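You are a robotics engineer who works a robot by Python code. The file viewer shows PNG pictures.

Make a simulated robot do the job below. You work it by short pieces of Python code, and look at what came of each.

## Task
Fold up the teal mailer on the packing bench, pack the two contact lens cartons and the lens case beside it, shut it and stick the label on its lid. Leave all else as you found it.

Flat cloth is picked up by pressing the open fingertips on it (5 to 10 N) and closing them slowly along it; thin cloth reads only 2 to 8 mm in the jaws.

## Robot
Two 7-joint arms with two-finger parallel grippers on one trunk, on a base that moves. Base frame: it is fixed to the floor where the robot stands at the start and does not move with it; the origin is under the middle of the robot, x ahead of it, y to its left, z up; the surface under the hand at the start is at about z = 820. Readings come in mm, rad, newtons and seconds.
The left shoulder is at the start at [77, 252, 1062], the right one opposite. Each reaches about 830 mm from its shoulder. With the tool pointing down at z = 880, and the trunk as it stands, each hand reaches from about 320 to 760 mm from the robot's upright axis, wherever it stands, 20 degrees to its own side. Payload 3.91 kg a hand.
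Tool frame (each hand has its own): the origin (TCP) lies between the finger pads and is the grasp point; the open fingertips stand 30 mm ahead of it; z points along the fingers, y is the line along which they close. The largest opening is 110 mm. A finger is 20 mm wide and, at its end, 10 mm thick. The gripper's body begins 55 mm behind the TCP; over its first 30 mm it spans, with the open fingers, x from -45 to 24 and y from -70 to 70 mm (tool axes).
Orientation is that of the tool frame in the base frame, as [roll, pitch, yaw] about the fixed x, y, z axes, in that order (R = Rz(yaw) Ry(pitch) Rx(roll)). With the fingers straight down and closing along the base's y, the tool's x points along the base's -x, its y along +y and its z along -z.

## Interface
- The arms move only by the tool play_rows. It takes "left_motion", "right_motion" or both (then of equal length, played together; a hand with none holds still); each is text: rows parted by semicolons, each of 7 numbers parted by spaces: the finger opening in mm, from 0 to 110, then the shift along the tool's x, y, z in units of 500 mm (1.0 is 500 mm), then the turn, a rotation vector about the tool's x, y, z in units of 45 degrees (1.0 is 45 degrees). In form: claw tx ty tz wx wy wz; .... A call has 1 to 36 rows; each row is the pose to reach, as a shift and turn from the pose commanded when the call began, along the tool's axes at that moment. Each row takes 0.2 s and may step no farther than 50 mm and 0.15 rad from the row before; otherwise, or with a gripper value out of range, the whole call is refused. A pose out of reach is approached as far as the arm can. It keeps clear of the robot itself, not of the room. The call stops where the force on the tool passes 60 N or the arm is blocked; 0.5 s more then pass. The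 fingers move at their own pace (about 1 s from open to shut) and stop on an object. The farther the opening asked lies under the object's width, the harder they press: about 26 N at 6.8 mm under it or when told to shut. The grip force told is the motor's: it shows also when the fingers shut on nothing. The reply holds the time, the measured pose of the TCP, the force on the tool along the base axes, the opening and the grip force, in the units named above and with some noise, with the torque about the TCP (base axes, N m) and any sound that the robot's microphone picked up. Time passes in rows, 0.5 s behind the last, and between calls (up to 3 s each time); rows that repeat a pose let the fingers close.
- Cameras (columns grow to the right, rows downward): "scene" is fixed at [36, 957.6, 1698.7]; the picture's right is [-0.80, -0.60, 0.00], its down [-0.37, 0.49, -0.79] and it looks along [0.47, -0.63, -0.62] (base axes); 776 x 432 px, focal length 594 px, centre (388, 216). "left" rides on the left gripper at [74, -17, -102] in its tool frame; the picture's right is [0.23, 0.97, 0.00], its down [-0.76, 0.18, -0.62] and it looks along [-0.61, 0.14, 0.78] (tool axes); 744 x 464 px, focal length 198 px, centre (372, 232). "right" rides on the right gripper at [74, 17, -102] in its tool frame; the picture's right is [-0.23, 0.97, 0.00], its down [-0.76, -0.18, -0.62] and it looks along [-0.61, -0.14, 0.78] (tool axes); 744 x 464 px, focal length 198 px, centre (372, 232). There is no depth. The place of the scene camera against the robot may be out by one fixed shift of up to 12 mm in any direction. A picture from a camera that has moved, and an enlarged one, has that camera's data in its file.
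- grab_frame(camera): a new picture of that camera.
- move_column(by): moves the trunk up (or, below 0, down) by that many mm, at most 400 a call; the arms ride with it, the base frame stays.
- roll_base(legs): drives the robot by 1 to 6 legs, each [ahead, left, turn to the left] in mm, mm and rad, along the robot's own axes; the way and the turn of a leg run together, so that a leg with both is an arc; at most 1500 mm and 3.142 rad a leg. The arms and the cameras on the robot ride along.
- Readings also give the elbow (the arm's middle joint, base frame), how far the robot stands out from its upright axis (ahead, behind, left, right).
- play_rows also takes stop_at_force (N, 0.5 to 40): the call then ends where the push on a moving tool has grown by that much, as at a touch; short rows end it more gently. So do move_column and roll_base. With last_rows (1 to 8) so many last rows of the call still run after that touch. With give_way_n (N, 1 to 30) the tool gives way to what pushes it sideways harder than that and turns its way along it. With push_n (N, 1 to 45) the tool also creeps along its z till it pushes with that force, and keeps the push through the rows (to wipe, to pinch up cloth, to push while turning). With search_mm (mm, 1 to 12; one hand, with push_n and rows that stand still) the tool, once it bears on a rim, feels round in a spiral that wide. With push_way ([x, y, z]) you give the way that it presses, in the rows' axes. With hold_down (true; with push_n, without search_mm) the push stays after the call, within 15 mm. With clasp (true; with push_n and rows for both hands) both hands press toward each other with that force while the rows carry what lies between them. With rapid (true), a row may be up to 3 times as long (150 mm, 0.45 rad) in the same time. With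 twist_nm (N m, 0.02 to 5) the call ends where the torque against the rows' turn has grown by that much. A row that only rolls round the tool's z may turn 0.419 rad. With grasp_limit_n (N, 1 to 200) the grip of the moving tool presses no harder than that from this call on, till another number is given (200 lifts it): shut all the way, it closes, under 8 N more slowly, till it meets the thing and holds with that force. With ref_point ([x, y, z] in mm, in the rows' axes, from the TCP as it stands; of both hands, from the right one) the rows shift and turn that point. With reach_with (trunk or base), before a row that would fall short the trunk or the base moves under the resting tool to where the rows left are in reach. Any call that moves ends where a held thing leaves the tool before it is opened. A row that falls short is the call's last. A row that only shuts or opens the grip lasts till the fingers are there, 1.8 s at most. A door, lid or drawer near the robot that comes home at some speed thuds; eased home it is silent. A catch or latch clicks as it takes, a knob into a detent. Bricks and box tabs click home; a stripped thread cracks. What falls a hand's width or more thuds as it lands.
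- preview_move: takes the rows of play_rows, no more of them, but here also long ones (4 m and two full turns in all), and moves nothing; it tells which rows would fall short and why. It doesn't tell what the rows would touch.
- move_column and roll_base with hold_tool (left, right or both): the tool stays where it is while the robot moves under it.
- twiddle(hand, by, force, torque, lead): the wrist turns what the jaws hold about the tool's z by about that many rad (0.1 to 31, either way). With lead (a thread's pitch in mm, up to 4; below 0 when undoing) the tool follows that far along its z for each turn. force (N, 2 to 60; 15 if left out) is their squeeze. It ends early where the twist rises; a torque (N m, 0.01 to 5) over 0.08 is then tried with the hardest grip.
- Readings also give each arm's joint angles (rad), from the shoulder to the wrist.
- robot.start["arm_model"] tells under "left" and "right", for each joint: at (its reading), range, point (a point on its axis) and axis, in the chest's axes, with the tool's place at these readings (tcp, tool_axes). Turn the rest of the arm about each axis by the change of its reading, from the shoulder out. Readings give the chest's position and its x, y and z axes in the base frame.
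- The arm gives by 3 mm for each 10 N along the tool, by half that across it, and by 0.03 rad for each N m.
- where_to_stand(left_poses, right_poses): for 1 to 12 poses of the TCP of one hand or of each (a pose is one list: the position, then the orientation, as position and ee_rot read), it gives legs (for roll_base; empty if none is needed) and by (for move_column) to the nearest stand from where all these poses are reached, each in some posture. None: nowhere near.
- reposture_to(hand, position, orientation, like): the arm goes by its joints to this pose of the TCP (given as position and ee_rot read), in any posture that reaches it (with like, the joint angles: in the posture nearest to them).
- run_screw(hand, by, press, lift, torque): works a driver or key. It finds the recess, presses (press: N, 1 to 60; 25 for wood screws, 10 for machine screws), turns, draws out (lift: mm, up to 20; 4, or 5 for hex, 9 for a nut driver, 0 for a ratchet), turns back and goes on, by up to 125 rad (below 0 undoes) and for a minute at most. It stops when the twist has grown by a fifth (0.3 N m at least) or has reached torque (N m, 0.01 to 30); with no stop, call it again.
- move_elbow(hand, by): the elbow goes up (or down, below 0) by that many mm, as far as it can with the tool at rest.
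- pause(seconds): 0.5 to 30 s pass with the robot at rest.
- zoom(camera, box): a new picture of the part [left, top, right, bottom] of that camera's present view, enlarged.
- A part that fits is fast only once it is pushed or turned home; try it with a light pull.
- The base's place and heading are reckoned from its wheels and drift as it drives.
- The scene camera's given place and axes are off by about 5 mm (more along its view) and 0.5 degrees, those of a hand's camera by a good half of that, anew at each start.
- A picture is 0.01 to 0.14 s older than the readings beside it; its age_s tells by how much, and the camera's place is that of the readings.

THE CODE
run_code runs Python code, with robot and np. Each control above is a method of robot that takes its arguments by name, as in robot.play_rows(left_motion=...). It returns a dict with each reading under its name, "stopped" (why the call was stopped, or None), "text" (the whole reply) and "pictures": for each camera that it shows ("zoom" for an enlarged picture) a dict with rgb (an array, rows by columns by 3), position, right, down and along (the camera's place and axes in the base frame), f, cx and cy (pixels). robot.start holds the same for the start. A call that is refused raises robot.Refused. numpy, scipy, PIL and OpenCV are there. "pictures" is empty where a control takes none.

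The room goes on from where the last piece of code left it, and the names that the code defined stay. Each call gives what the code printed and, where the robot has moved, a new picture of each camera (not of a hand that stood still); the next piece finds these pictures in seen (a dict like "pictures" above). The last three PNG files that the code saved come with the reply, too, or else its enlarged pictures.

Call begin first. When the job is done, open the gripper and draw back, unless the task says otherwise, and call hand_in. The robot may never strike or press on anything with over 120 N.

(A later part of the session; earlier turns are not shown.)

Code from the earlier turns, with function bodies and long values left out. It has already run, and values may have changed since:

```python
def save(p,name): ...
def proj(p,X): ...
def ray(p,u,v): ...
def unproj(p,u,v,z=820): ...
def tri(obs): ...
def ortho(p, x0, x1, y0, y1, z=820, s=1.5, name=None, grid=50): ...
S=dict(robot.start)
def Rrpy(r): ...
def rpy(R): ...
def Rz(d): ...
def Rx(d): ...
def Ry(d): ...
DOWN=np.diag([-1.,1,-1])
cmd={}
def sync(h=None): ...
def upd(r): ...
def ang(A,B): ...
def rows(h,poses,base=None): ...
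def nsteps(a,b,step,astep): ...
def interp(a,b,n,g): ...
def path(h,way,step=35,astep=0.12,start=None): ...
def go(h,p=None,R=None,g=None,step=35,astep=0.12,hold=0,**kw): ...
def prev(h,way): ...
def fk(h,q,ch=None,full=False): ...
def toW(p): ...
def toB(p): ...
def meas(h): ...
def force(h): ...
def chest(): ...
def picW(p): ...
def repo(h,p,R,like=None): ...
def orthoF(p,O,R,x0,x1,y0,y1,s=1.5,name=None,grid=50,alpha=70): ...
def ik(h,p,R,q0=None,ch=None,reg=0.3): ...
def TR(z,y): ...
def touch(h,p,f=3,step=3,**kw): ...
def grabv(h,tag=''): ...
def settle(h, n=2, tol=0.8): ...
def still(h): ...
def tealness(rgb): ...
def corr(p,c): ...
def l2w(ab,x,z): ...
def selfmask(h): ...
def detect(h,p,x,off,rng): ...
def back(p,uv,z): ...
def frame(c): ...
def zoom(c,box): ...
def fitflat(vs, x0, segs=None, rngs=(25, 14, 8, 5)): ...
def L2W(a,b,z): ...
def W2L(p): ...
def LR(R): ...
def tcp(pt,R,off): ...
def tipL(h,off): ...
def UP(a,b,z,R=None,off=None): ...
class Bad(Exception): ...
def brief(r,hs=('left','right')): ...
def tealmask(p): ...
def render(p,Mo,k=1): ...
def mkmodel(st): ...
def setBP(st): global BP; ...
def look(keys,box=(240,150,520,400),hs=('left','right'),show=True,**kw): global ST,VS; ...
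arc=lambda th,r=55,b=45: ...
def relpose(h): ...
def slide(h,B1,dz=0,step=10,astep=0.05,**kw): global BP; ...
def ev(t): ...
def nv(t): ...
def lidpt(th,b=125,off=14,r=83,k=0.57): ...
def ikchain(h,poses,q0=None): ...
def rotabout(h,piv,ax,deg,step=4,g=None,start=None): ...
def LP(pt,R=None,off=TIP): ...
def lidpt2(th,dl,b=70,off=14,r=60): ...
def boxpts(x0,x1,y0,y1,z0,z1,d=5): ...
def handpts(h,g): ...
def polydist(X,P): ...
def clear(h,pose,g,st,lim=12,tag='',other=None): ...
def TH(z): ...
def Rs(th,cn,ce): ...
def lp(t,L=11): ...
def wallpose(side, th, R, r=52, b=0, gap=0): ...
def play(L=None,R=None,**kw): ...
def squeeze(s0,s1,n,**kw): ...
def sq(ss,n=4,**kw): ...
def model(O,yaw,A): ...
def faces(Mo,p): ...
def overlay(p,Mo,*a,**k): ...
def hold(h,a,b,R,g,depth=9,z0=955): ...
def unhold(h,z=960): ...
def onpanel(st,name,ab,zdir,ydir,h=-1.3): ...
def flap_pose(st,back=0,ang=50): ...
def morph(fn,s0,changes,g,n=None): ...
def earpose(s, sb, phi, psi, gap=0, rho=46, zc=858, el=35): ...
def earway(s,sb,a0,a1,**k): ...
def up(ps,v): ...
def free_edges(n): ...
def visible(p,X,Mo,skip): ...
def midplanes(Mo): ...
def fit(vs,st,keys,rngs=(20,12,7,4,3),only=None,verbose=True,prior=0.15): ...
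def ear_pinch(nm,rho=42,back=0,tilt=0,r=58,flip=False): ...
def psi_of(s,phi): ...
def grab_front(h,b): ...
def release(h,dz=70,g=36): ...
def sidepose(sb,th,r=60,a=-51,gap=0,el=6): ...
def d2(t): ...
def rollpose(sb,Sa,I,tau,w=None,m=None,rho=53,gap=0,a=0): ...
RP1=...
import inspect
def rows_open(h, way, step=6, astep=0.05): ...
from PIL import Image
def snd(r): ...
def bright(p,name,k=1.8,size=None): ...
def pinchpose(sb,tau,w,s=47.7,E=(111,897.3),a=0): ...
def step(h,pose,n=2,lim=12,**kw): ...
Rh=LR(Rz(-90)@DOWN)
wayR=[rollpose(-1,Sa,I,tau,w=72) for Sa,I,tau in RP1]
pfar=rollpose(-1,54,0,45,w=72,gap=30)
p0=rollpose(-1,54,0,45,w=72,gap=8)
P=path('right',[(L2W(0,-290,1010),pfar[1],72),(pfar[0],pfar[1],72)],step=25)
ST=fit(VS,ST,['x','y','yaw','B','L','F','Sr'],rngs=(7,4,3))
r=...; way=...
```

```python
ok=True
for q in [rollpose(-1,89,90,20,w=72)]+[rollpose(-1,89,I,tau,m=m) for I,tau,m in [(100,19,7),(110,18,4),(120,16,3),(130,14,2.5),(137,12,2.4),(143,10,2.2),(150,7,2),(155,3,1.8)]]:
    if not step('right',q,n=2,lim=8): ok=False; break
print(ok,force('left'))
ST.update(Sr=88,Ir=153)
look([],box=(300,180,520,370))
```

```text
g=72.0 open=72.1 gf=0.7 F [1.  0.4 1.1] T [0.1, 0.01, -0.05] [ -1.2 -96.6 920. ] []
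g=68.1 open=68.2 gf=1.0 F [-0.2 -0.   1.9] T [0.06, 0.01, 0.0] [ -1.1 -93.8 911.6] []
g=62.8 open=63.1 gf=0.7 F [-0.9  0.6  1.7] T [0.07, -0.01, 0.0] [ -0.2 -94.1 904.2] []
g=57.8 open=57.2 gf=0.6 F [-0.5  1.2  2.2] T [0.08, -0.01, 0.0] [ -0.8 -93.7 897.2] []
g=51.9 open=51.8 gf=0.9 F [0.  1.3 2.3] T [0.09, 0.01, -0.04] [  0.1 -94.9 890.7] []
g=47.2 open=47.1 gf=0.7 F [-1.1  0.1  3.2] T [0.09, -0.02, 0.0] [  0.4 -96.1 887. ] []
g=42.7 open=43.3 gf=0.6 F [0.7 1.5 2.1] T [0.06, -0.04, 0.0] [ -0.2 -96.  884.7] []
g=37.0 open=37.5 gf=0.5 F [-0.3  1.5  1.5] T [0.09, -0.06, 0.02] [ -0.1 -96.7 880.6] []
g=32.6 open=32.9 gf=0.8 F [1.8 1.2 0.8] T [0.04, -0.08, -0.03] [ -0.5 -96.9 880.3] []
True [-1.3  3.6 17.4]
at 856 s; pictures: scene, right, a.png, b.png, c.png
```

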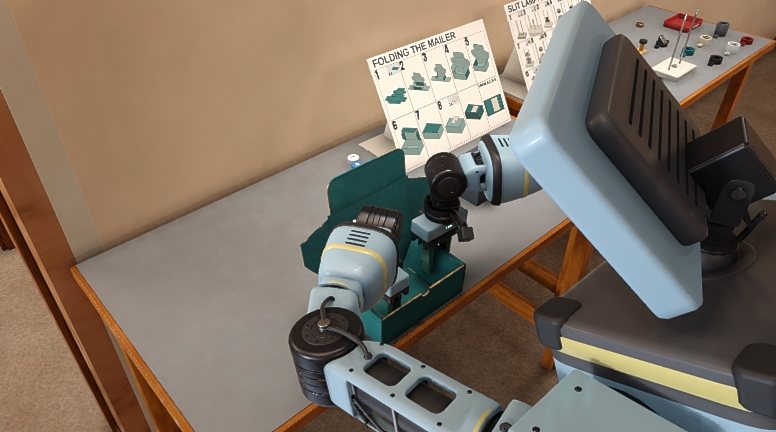

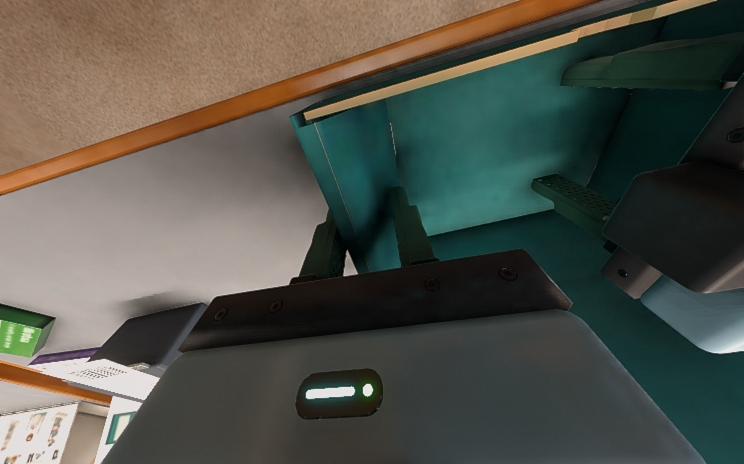

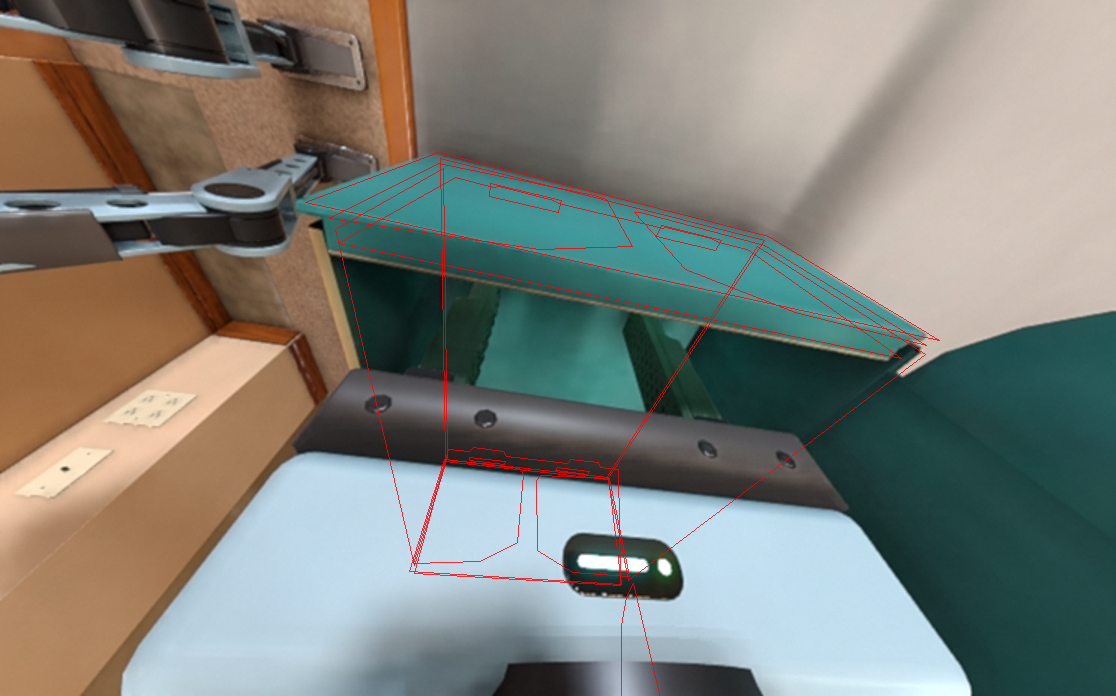

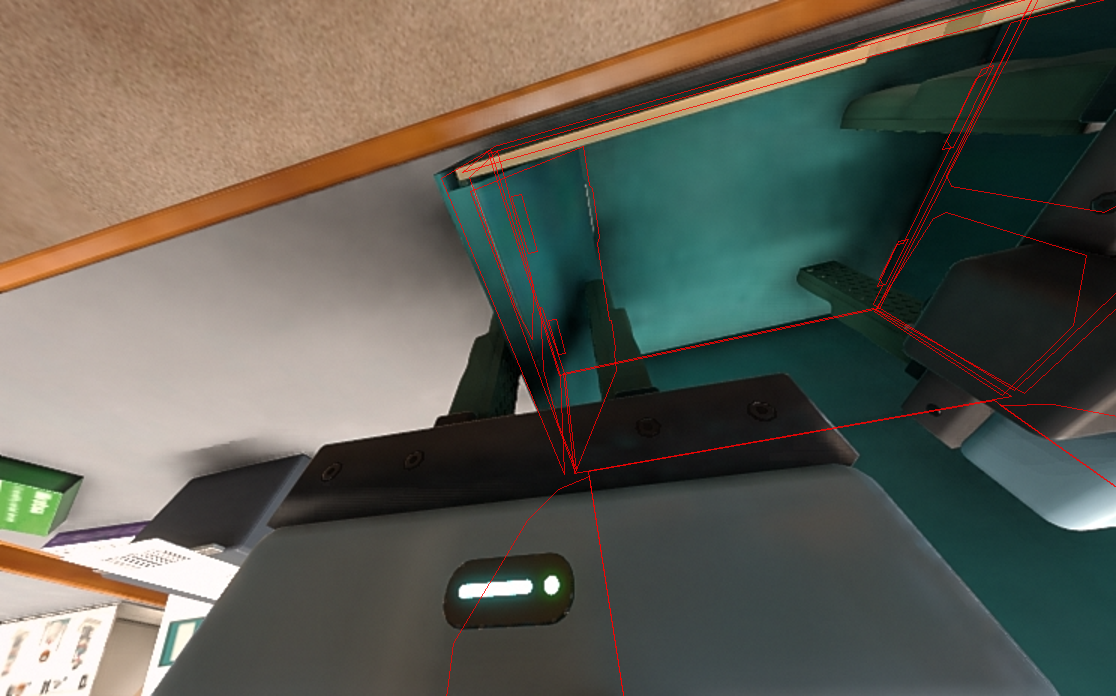

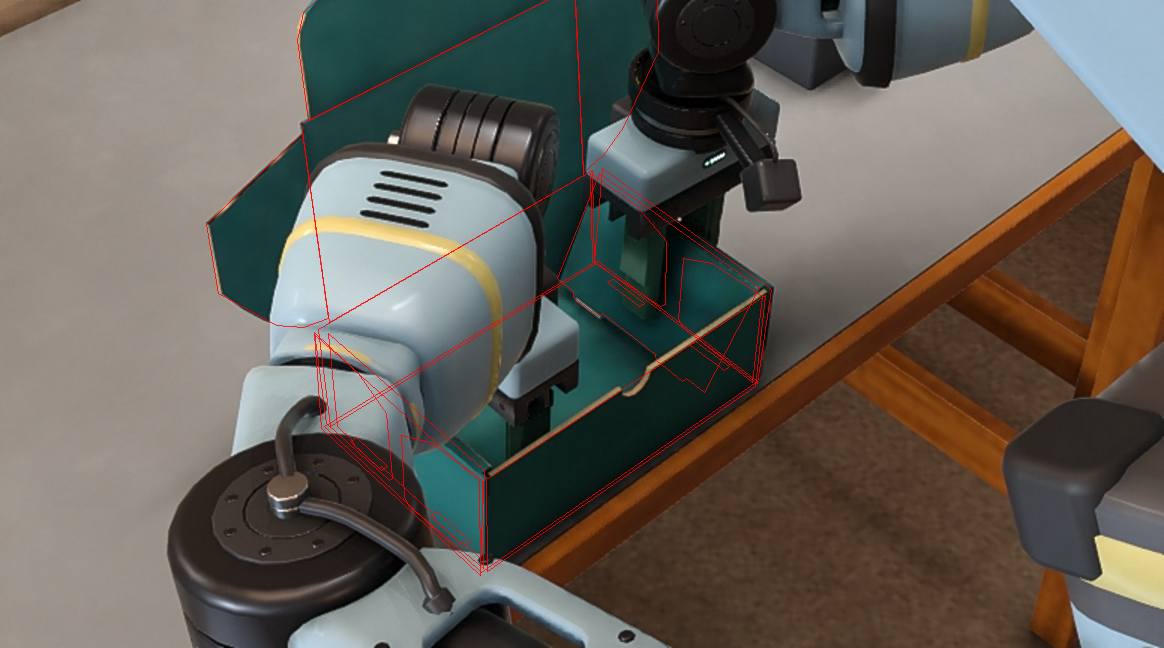

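```python
sync('left')
go('left',L2W(-6,58,870),step=5,quiet=True); go('left',L2W(-12,65,960),step=15,quiet=True); go('left',L2W(-40,170,1030),step=25,quiet=True)
ok=True
for tau,w in [(-2,36),(-7,39.3),(-12,42.5)]:
    if not step('right',pinchpose(-1,tau,w),lim=8): ok=False; break
if ok:
  for tau,w in [(-12,38.5),(-11.5,35),(-10.5,31),(-9,27),(-7.5,23),(-6,19.5),(-4.5,16),(-3,12.5),(-1.5,9)]:
    if not step('right',pinchpose(-1,tau,w,E=(110.7,897.3)),n=3): break
    if S['right_finger_force']>21: break
p=zoom('right',(270,90,450,270)); bright(p,'a.png')
```

```text
g=36.0 open=36.3 gf=1.2 F [ 0.6 -0.1  0.7] T [0.04, -0.01, -0.01] [ -2.2 -94.  876.8] []
g=39.3 open=37.3 gf=1.2 F [ 0.2 -0.2 -0.7] T [0.09, -0.04, 0.0] [ -0.9 -93.6 874.6] []
g=42.5 open=42.7 gf=1.0 F [0.1 0.3 1.2] T [0.09, -0.06, -0.03] [ -1.  -93.2 873. ] []
g=38.5 open=38.8 gf=1.2 F [ 0.6 -0.1  0.7] T [0.06, 0.02, 0.03] [ -1.3 -96.4 872.9] []
g=35.0 open=35.8 gf=2.8 F [ 0.2 -1.1  1.5] T [0.24, -0.12, 0.01] [ -1.4 -96.7 875. ] []
g=31.0 open=32.2 gf=3.9 F [-0.2  1.1  0.7] T [0.27, -0.03, -0.01] [ -2.1 -99.  876.4] []
g=27.0 open=28.0 gf=6.1 F [-0.4 -0.6  2.5] T [0.38, -0.08, 0.0] [ -1.8 -99.6 877.3] []
g=23.0 open=25.2 gf=8.5 F [ 0.3 -0.6  1.4] T [0.39, -0.09, 0.05] [  -0.4 -101.8  877. ] []
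g=19.5 open=20.9 gf=6.3 F [-0.  -0.8  1.6] T [0.36, 0.0, 0.02] [  -0.4 -102.4  876.4] []
g=16.0 open=17.6 gf=5.8 F [-0.5 -0.5  1.3] T [0.31, -0.07, 0.02] [  -1.  -104.1  877.5] []
g=12.5 open=14.6 gf=7.9 F [ 0.7 -0.3  1.8] T [0.32, -0.07, 0.04] [  -0.  -106.4  878. ] []
t=873 stop=stopped in row 3 (right hand): the held thing left the tool; the commanded pose is now the measured one
  right p=[440.9 -71.9 878.3] F=[ 0.3 -0.8  0.1] open=10.0 gf=1.2 dp=[0. 0. 0.] da=0.0
  >> heard: click, click
g=9.0 open=10.0 gf=1.2 F [ 0.3 -0.8  0.1] T [0.05, -0.02, -0.03] [  -1.8 -108.1  878.3] (held left) ['heard: click, click', 'stopped in row 3 (right hand): the held thing left the tool; the commanded pose is now the measured one']
at 873 s; pictures: scene, right, left, a.png
```

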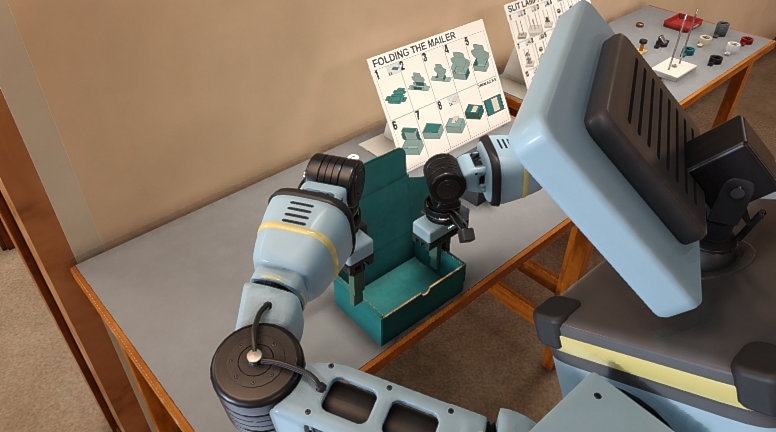

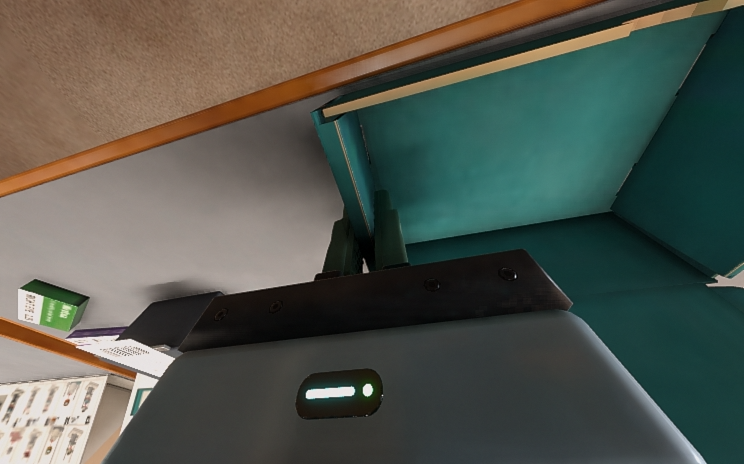

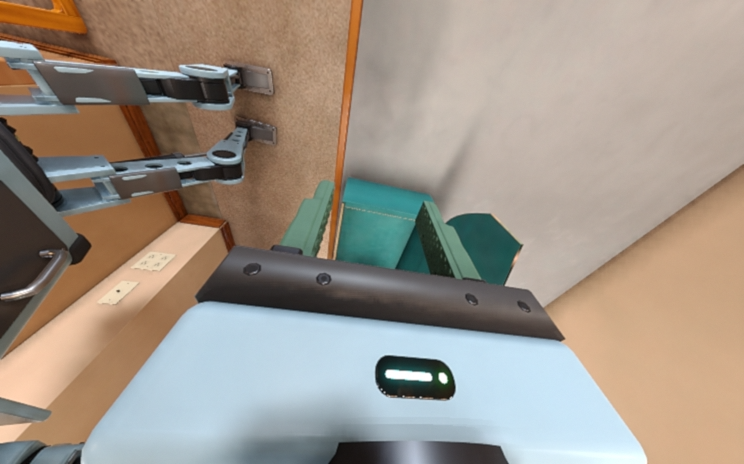

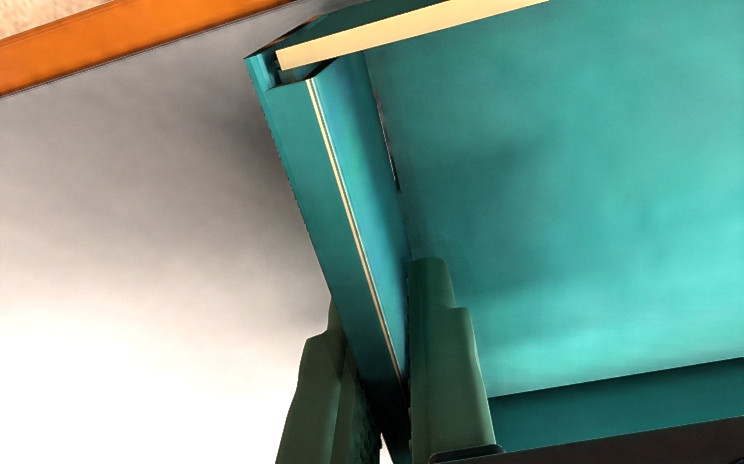

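```python
step('right',pinchpose(-1,0,4,a=-1,E=(109,897.3)),n=5)
sync('right'); go('right',g=30,hold=3,quiet=True)
p=cmd['right'][0].copy(); go('right',p+[0,0,85],step=15,quiet=True)
go('right',L2W(-30,-70,1010),LR(DOWN),step=20,quiet=True)
go('left',L2W(-40,230,1030),LR(DOWN),step=25,quiet=True)
ST.update(Sr=90,Ir=180)
look(['x','y','yaw','F','B','L'],box=(280,140,540,370),show=False,rngs=(7,4,3))
bright(VS[1][1],'a.png',1.5,(1116,696)); overlay(VS[2][1],mkmodel(ST),'b.png',k=1.5); bright(zoom('right',(260,80,530,250)),'c.png')
```

```text
g=4.0 open=9.2 gf=15.3 F [-0.8  0.3 -1.1] T [-0.11, 0.06, 0.0] [  -1.  -105.3  879.3] []
x=445.8(0.2) y=34.1(0.2) yaw=-0.2(0.1) F=89.9(0.2) B=87.5(0.3) L=-3.7(0.4) n=355 ridge=52 med=0.64
at 882 s; pictures: scene, right, left, a.png, b.png, c.png
```

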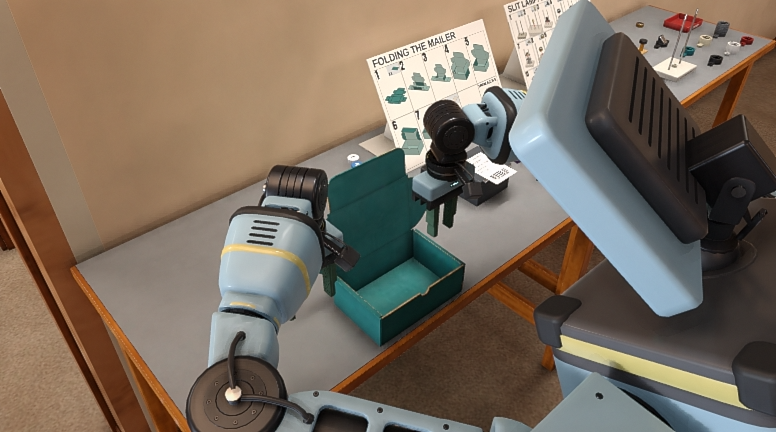

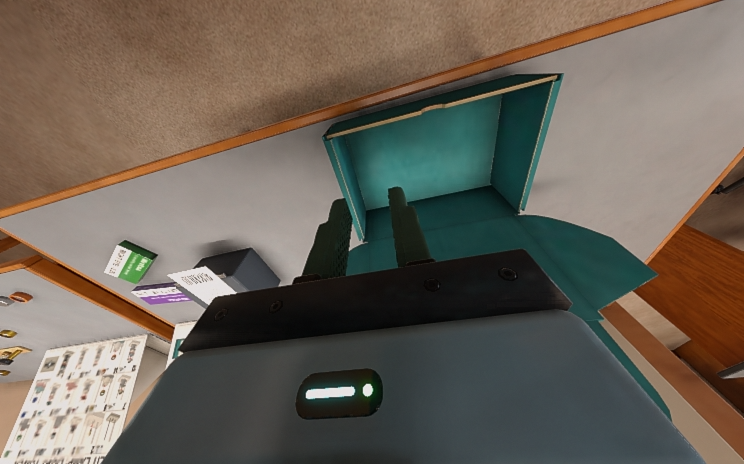

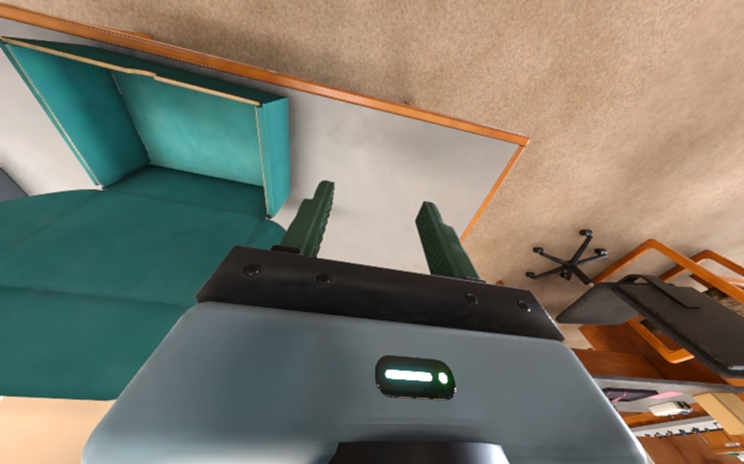

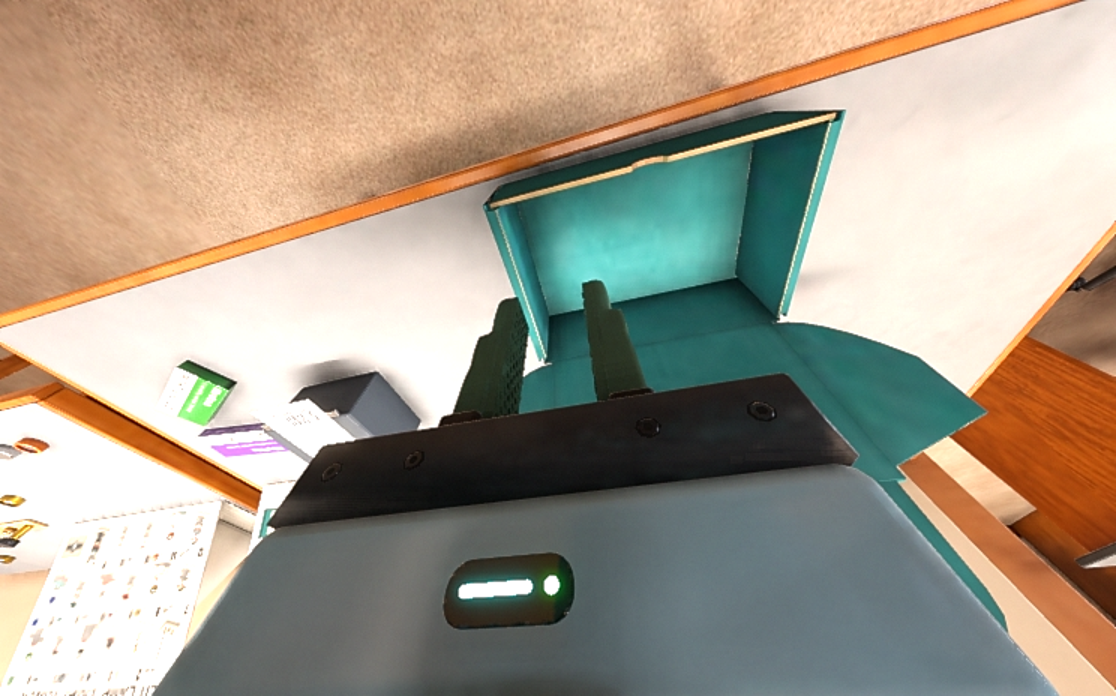

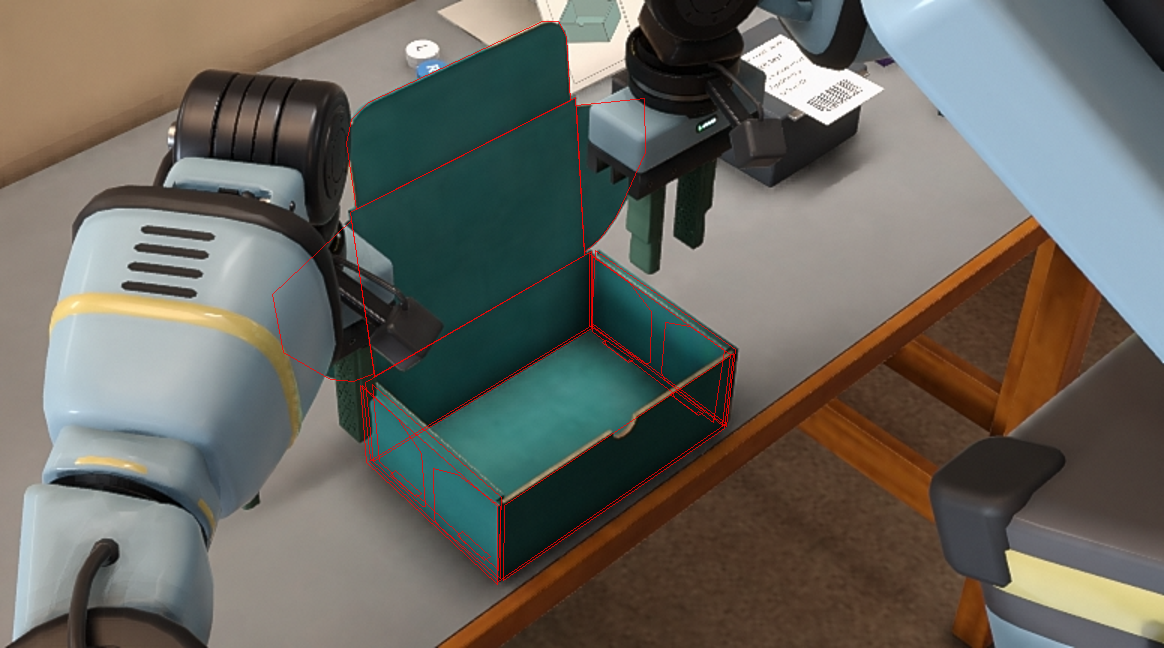

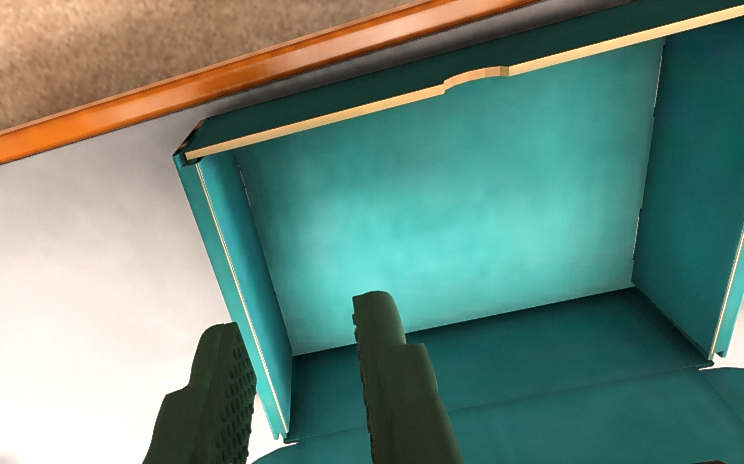

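```python
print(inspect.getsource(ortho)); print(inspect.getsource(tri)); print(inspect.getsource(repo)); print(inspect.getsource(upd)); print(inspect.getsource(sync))
go('right',(400,-200,1060),DOWN,100,step=35,quiet=True)
go('right',(500,-450,1060),Ry(-15)@DOWN,100,step=35,quiet=True); settle('right')
V1=frame('right'); bright(V1,'a.png',1.2,(1116,696))
go('right',(500,-600,1040),Ry(-15)@DOWN,100,step=35,quiet=True); settle('right')
V2=frame('right'); bright(V2,'b.png',1.2,(1116,696))
```

```text
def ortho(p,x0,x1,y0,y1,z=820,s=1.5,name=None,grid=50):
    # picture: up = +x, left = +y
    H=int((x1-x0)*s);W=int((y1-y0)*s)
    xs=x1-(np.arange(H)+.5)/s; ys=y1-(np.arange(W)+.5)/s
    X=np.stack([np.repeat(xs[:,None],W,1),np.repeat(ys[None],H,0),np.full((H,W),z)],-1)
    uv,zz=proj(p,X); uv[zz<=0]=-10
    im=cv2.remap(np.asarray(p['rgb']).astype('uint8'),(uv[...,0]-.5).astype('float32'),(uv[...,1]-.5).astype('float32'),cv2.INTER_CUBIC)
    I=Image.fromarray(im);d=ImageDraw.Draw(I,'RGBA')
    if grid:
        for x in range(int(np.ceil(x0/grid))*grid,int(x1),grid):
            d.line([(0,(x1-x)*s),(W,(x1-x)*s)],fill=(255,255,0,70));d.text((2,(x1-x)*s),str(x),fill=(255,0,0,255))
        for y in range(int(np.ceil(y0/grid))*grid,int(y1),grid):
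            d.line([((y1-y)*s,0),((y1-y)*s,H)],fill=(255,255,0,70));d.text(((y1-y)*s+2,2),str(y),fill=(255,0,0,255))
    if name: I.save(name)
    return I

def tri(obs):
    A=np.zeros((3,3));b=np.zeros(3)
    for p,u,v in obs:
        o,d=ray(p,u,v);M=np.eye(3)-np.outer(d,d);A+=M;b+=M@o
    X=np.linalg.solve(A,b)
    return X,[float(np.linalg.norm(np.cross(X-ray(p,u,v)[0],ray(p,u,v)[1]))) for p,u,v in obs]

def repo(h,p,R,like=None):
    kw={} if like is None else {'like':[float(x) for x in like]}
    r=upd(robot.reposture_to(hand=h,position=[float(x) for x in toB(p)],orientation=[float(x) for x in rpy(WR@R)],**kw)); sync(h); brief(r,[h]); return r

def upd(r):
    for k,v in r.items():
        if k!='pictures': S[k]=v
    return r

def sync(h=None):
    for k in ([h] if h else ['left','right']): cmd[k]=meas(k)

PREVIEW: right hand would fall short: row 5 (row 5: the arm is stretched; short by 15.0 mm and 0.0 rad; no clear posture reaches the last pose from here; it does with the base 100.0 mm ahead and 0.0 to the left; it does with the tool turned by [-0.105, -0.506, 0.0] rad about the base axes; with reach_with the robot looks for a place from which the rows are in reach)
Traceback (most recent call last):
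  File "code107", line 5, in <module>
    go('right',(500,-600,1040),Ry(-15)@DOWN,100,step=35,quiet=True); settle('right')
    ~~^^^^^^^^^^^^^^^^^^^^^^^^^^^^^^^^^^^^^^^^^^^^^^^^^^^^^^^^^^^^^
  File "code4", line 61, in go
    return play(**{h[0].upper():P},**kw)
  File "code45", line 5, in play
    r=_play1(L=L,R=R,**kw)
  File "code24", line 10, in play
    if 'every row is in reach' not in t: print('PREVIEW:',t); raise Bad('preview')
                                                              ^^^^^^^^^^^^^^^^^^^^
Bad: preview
at 887 s; pictures: scene, right, a.png
```

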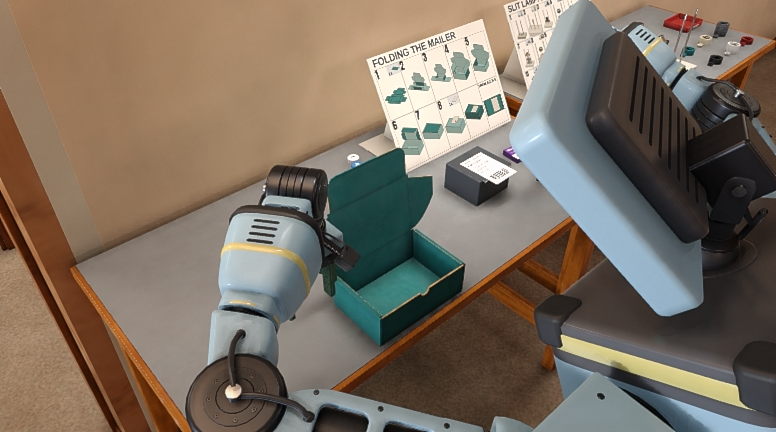

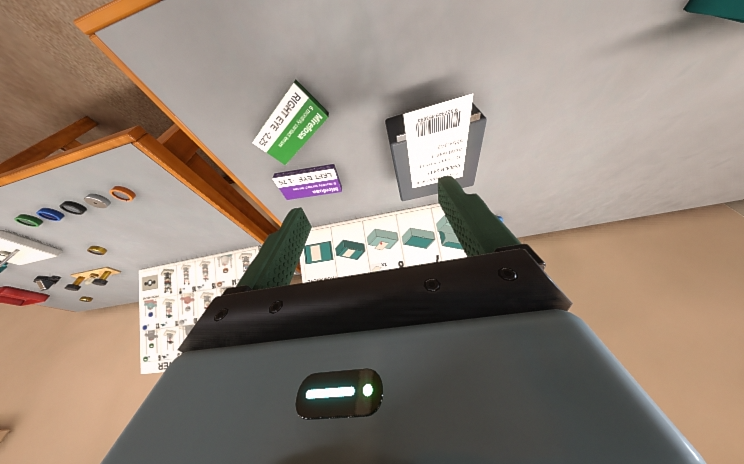

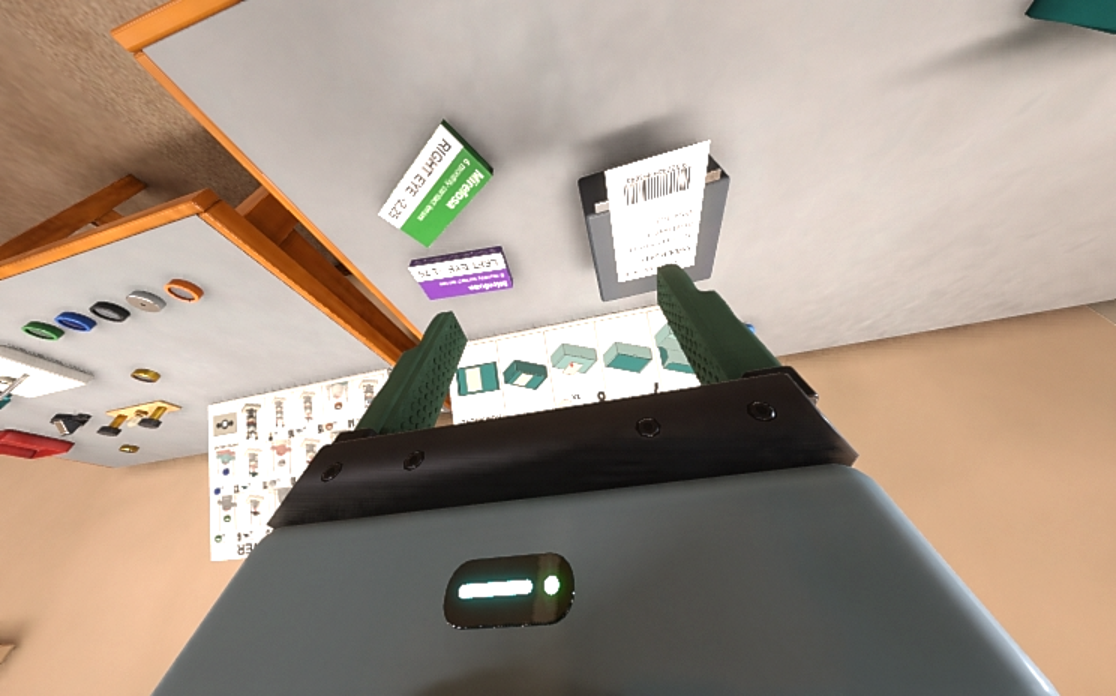

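```python
Z1=zoom('right',(235,60,365,215)); Z1p=zoom('right',(365,75,510,215))
def basepose():
    x,y,h=S['robot x, y, heading']; return toW([x,y,0])[:2],h
print(basepose())
go('left',(250,340,1070),DOWN,60,step=30,quiet=True)
go('right',(400,-330,1070),DOWN,100,step=35,quiet=True)
upd(robot.roll_base(legs=[[90,-290,0]])); sync(); print(basepose(),S['stopped'],S['stands out'])
go('right',(520,-640,1020),Ry(-5)@DOWN,100,step=30,quiet=True); settle('right')
V2=frame('right'); bright(V2,'a.png',1.1,(1116,696))
bright(Z1,'b.png',1.0)
```

```text
(array([-136.9,   30.4]), -0.205)
(array([ -46.3, -253.6]), -0.188) None [587.0, 288.0, 619.0, 577.0]
at 895 s; pictures: scene, right, left, a.png, b.png
```

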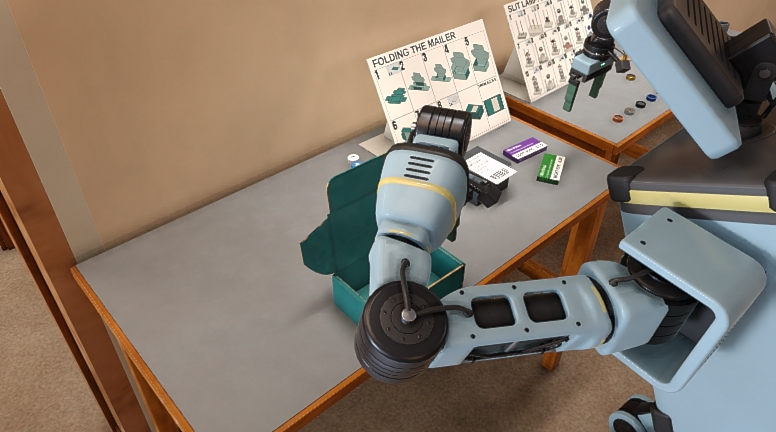

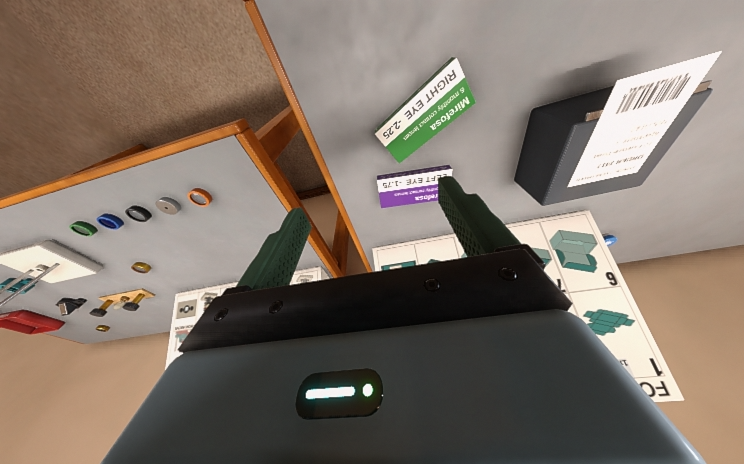

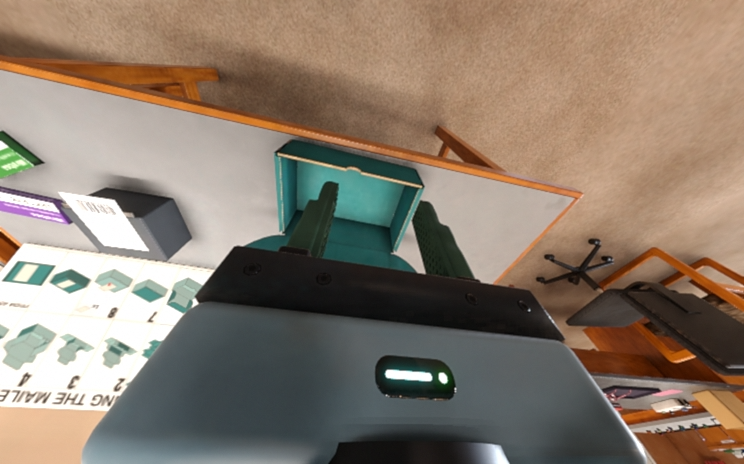

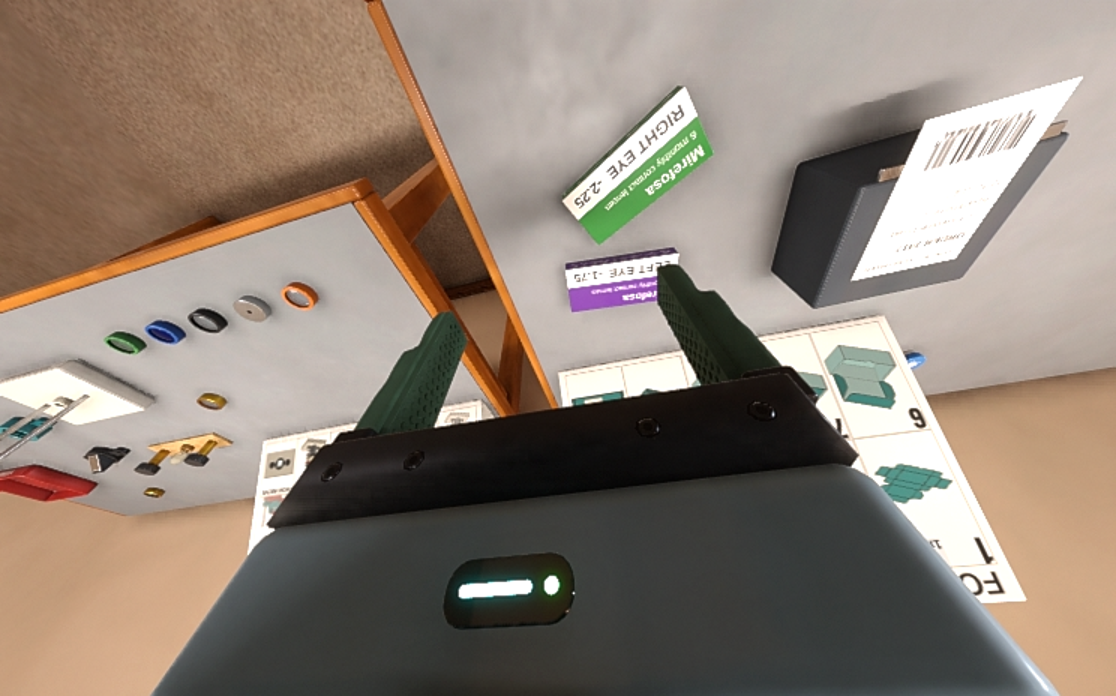

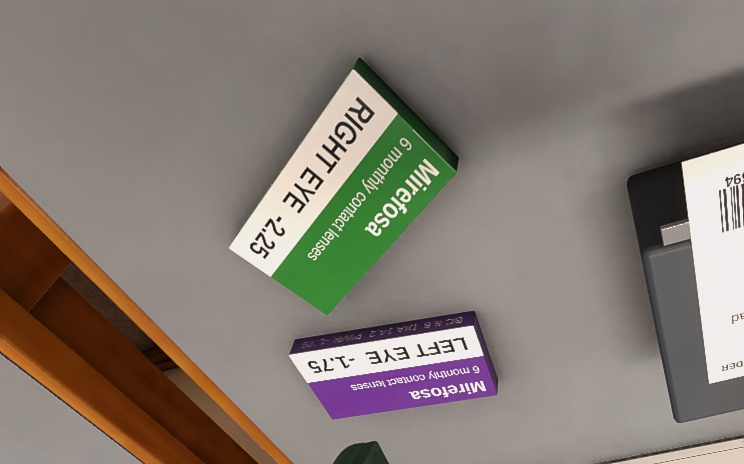

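```python
Z2=zoom('right',(355,45,495,215)); Zs=zoom('scene',(440,120,580,215))
g1=[(353,68),(457,170),(328,315),(229,248)]; g2=[(685,88),(713,152),(599,244),(562,201)]
for a,b in zip(g1,g2): print(tri([(Z1,*a),(V2,b[0]/1.5,b[1]/1.5)]))
for a,b in zip([(333,419),(289,354)],[(572,311),(565,270)]): print(tri([(Z1,*a),(V2,b[0]/1.5,b[1]/1.5)]))
ims=[ortho(p,440,700,-700,-500,z=840,s=2) for p in (Z1,Z2,Zs)]
W_=Image.new('RGB',(1200,520)); [W_.paste(im,(400*i,0)) for i,im in enumerate(ims)]; W_.save('a.png')
bright(Zs,'b.png',1); bright(Z2,'c.png',1)
```

```text
(array([ 469.4, -528.1,  831.2]), [0.9813145899544417, 0.9813145899542592])
(array([ 517.2, -502.3,  829.3]), [0.43618878191800275, 0.43618878191795174])
(array([ 570.7, -603.7,  833.2]), [0.6255767065380193, 0.6255767065379806])
(array([ 523.2, -630.3,  832.8]), [0.14506759477917158, 0.14506759477917955])
(array([ 642.9, -645. ,  834.2]), [1.0108113311613476, 1.0108113311612155])
(array([ 589.9, -641.9,  832.4]), [0.1795287065166905, 0.17952870651685826])
at 895 s; pictures: a.png, b.png, c.png
```

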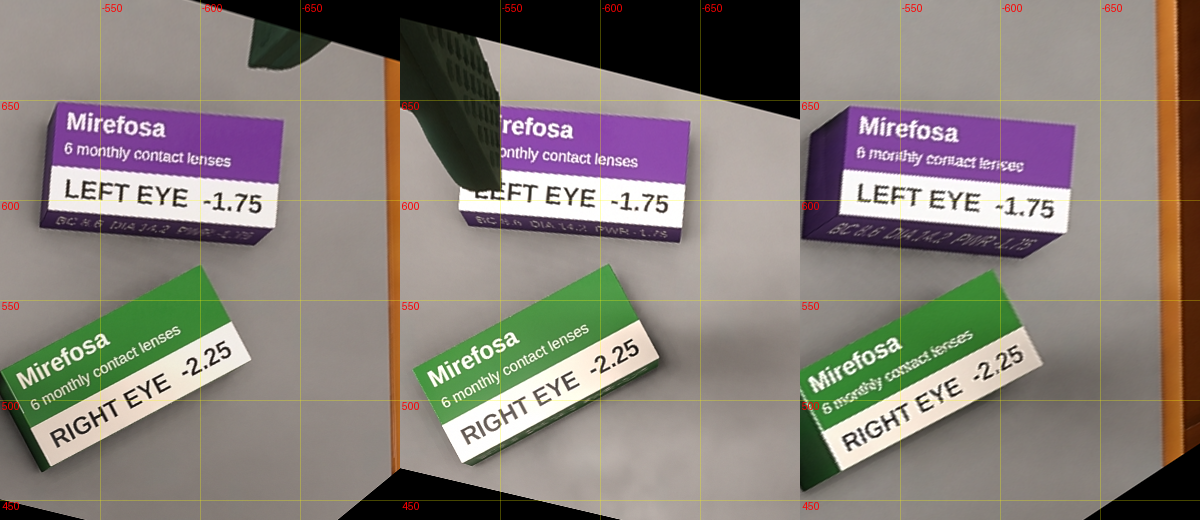

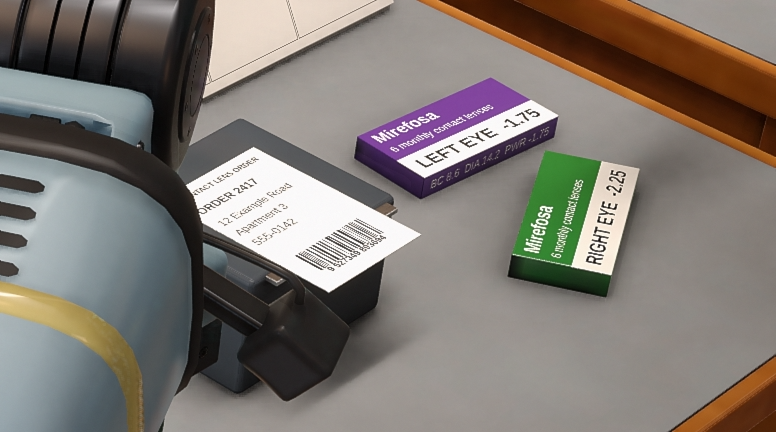

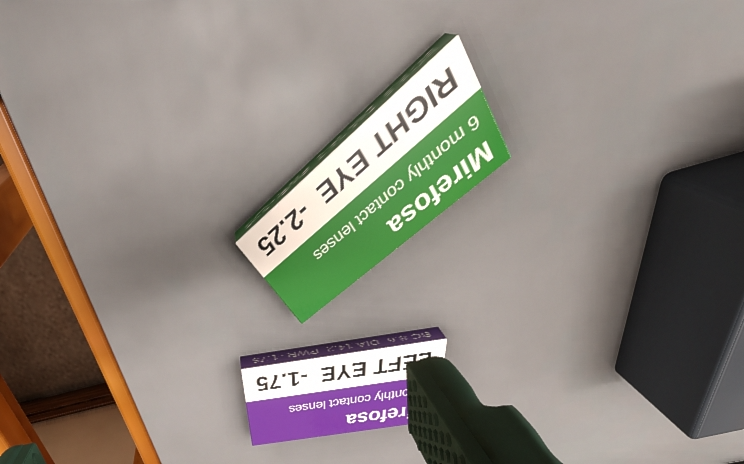

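```python
look(['x','y','yaw'],box=None,hs=('left',),show=False,rngs=(12,7,4,3))
overlay(VS[0][1],mkmodel(ST),'a.png',k=1.5)
go('left',(280,270,1070),DOWN,60,step=30,quiet=True)
GC=np.array([518.6,-567.9]); PC=np.array([617.5,-587.3])
print(S['right_joint angles'],S['chest position'])
ikchain('right',[(np.r_[GC,853],Rz(-62)@DOWN),(np.r_[GC,1000],Rz(-62)@DOWN),(np.array([430,-300,1020]),DOWN),(L2W(5,-50,980),LR(DOWN)),(L2W(5,-50,856),LR(DOWN)),(L2W(5,22,856),LR(DOWN))],S['right_joint angles'])
ikchain('right',[(np.r_[PC,853],Rz(85.7)@DOWN)],S['right_joint angles'])
```

```text
x=444.8(0.2) y=36.6(0.3) yaw=-0.1(0.2) n=110 ridge=11 med=0.78
[2.058, 1.0, -1.419, 1.524, 1.536, -1.67, 0.536] [15.4, 80.5, 1153.5]
[1.77, 0.84, -1.48, 1.49, 1.41, -1.45, 1.74] err 0.0 elbow [ 260.  -731.5 1084.3] wrist [ 518.6 -568.  1043. ]
[2.0, 0.85, -1.39, 1.53, 1.54, -1.73, 1.76] err 0.0 elbow [ 263.7 -735.7 1143.1] wrist [ 518.6 -568.  1190. ]
[2.04, 0.35, -1.39, 1.72, 1.61, -1.75, 1.38] err 0.0 elbow [ 343.8 -591.1 1154. ] wrist [ 430.  -300.1 1210. ]
[2.08, -0.4, -1.57, 0.87, 1.61, -1.46, 1.28] err 36.8 elbow [ 313.5 -345.8 1161.3] wrist [ 430.6  -60.3 1167.9]
[1.79, -0.4, -1.57, 0.84, 1.34, -1.36, 1.26] err 40.0 elbow [ 306.  -345.9 1076.7] wrist [ 427.9  -63.9 1047.1]
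[1.78, -0.4, -1.57, 0.9, 1.3, -1.21, 1.33] err 89.5 elbow [ 304.6 -345.9 1071.3] wrist [ 408.6  -56.6 1043.8]
[1.84, 0.54, -1.52, 0.82, 1.48, -1.43, -1.2] err 0.0 elbow [ 318.4 -647.7 1089.7] wrist [ 617.5 -587.2 1043. ]
at 898 s; pictures: scene, left, a.png
```

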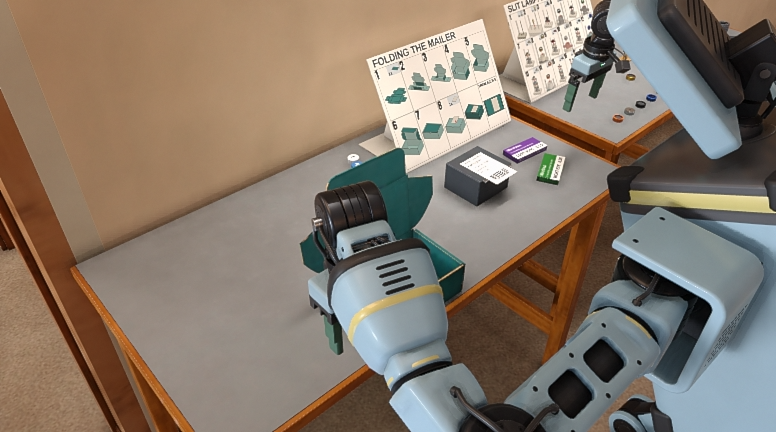

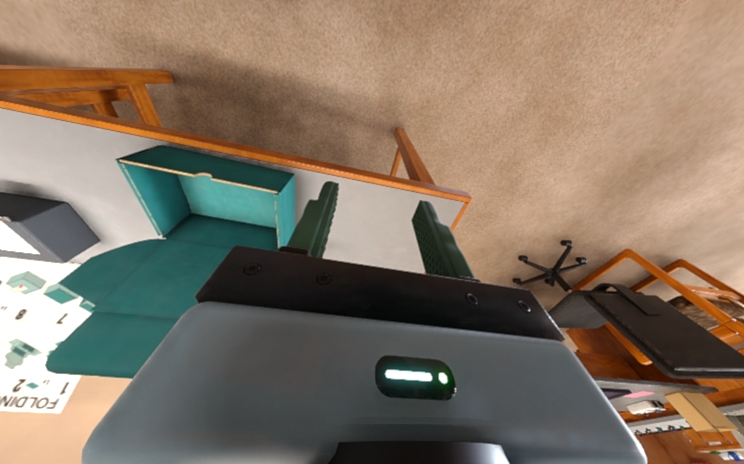

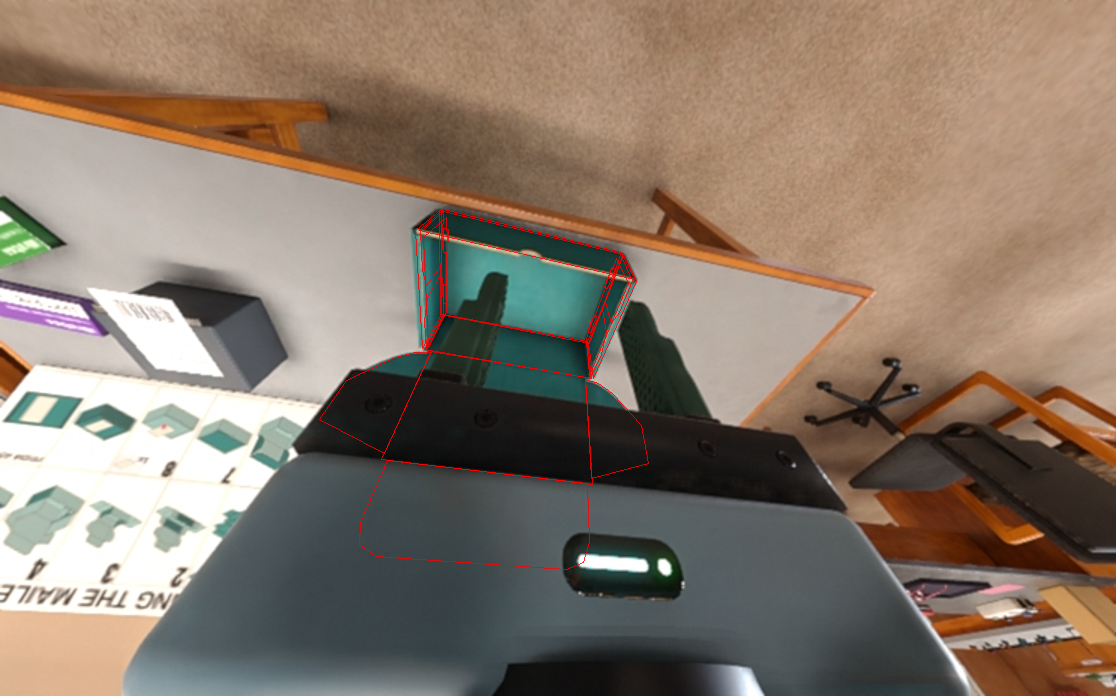

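```python
go('right',(470,-620,1040),DOWN,80,step=30,quiet=True)
upd(robot.roll_base(legs=[[5,140,0]])); sync(); print(basepose(),S['stopped'])
ikchain('right',[(L2W(5,-50,980),LR(DOWN)),(L2W(5,-50,856),LR(DOWN)),(L2W(5,22,856),LR(DOWN))],S['right_joint angles'])
ikchain('right',[(np.r_[PC,853],Rz(85.7)@DOWN),(np.r_[PC,960],Rz(85.7)@DOWN)],S['right_joint angles'])
ikchain('right',[(np.r_[PC,853],Rz(-94.3)@DOWN),(np.r_[PC,960],Rz(-94.3)@DOWN)],S['right_joint angles'])
go('right',np.r_[GC,930],Rz(-62)@DOWN,76,step=25,quiet=True); settle('right')
V3=frame('right'); Z3=zoom('right',(250,90,490,240))
ortho(Z3,440,700,-700,-470,z=839,s=3,name='a.png',grid=20)
```

```text
(array([ -41.4, -109.9]), -0.188) None
[2.02, -0.09, -1.48, 1.25, 1.53, -1.66, 1.35] err 0.0 elbow [ 352.5 -305.2 1143.4] wrist [ 449.8  -13.5 1170. ]
[1.83, -0.1, -1.61, 1.2, 1.4, -1.48, 1.32] err 0.0 elbow [ 345.6 -302.2 1078.5] wrist [ 449.8  -13.5 1046. ]
[1.83, -0.36, -1.61, 0.83, 1.41, -1.47, 1.22] err 0.0 elbow [ 316.4 -217.5 1081.4] wrist [ 449.9   58.5 1046. ]
[1.84, 0.54, -1.49, 0.37, 1.52, -1.42, -1.66] err 0.0 elbow [ 322.7 -508.7 1090.2] wrist [ 617.5 -587.2 1043. ]
[2.02, 0.63, -1.49, 0.55, 1.5, -1.6, -1.57] err 0.0 elbow [ 313.3 -535.5 1142.2] wrist [ 617.5 -587.2 1150. ]
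[1.84, 0.54, -1.47, 0.37, 1.51, -1.42, 1.48] err 0.0 elbow [ 322.6 -508.9 1089.8] wrist [ 617.4 -587.3 1043. ]
[2.01, 0.63, -1.48, 0.55, 1.49, -1.61, 1.57] err 0.0 elbow [ 313.2 -535.6 1141.4] wrist [ 617.4 -587.3 1150. ]
at 904 s; pictures: scene, right, left, a.png
```

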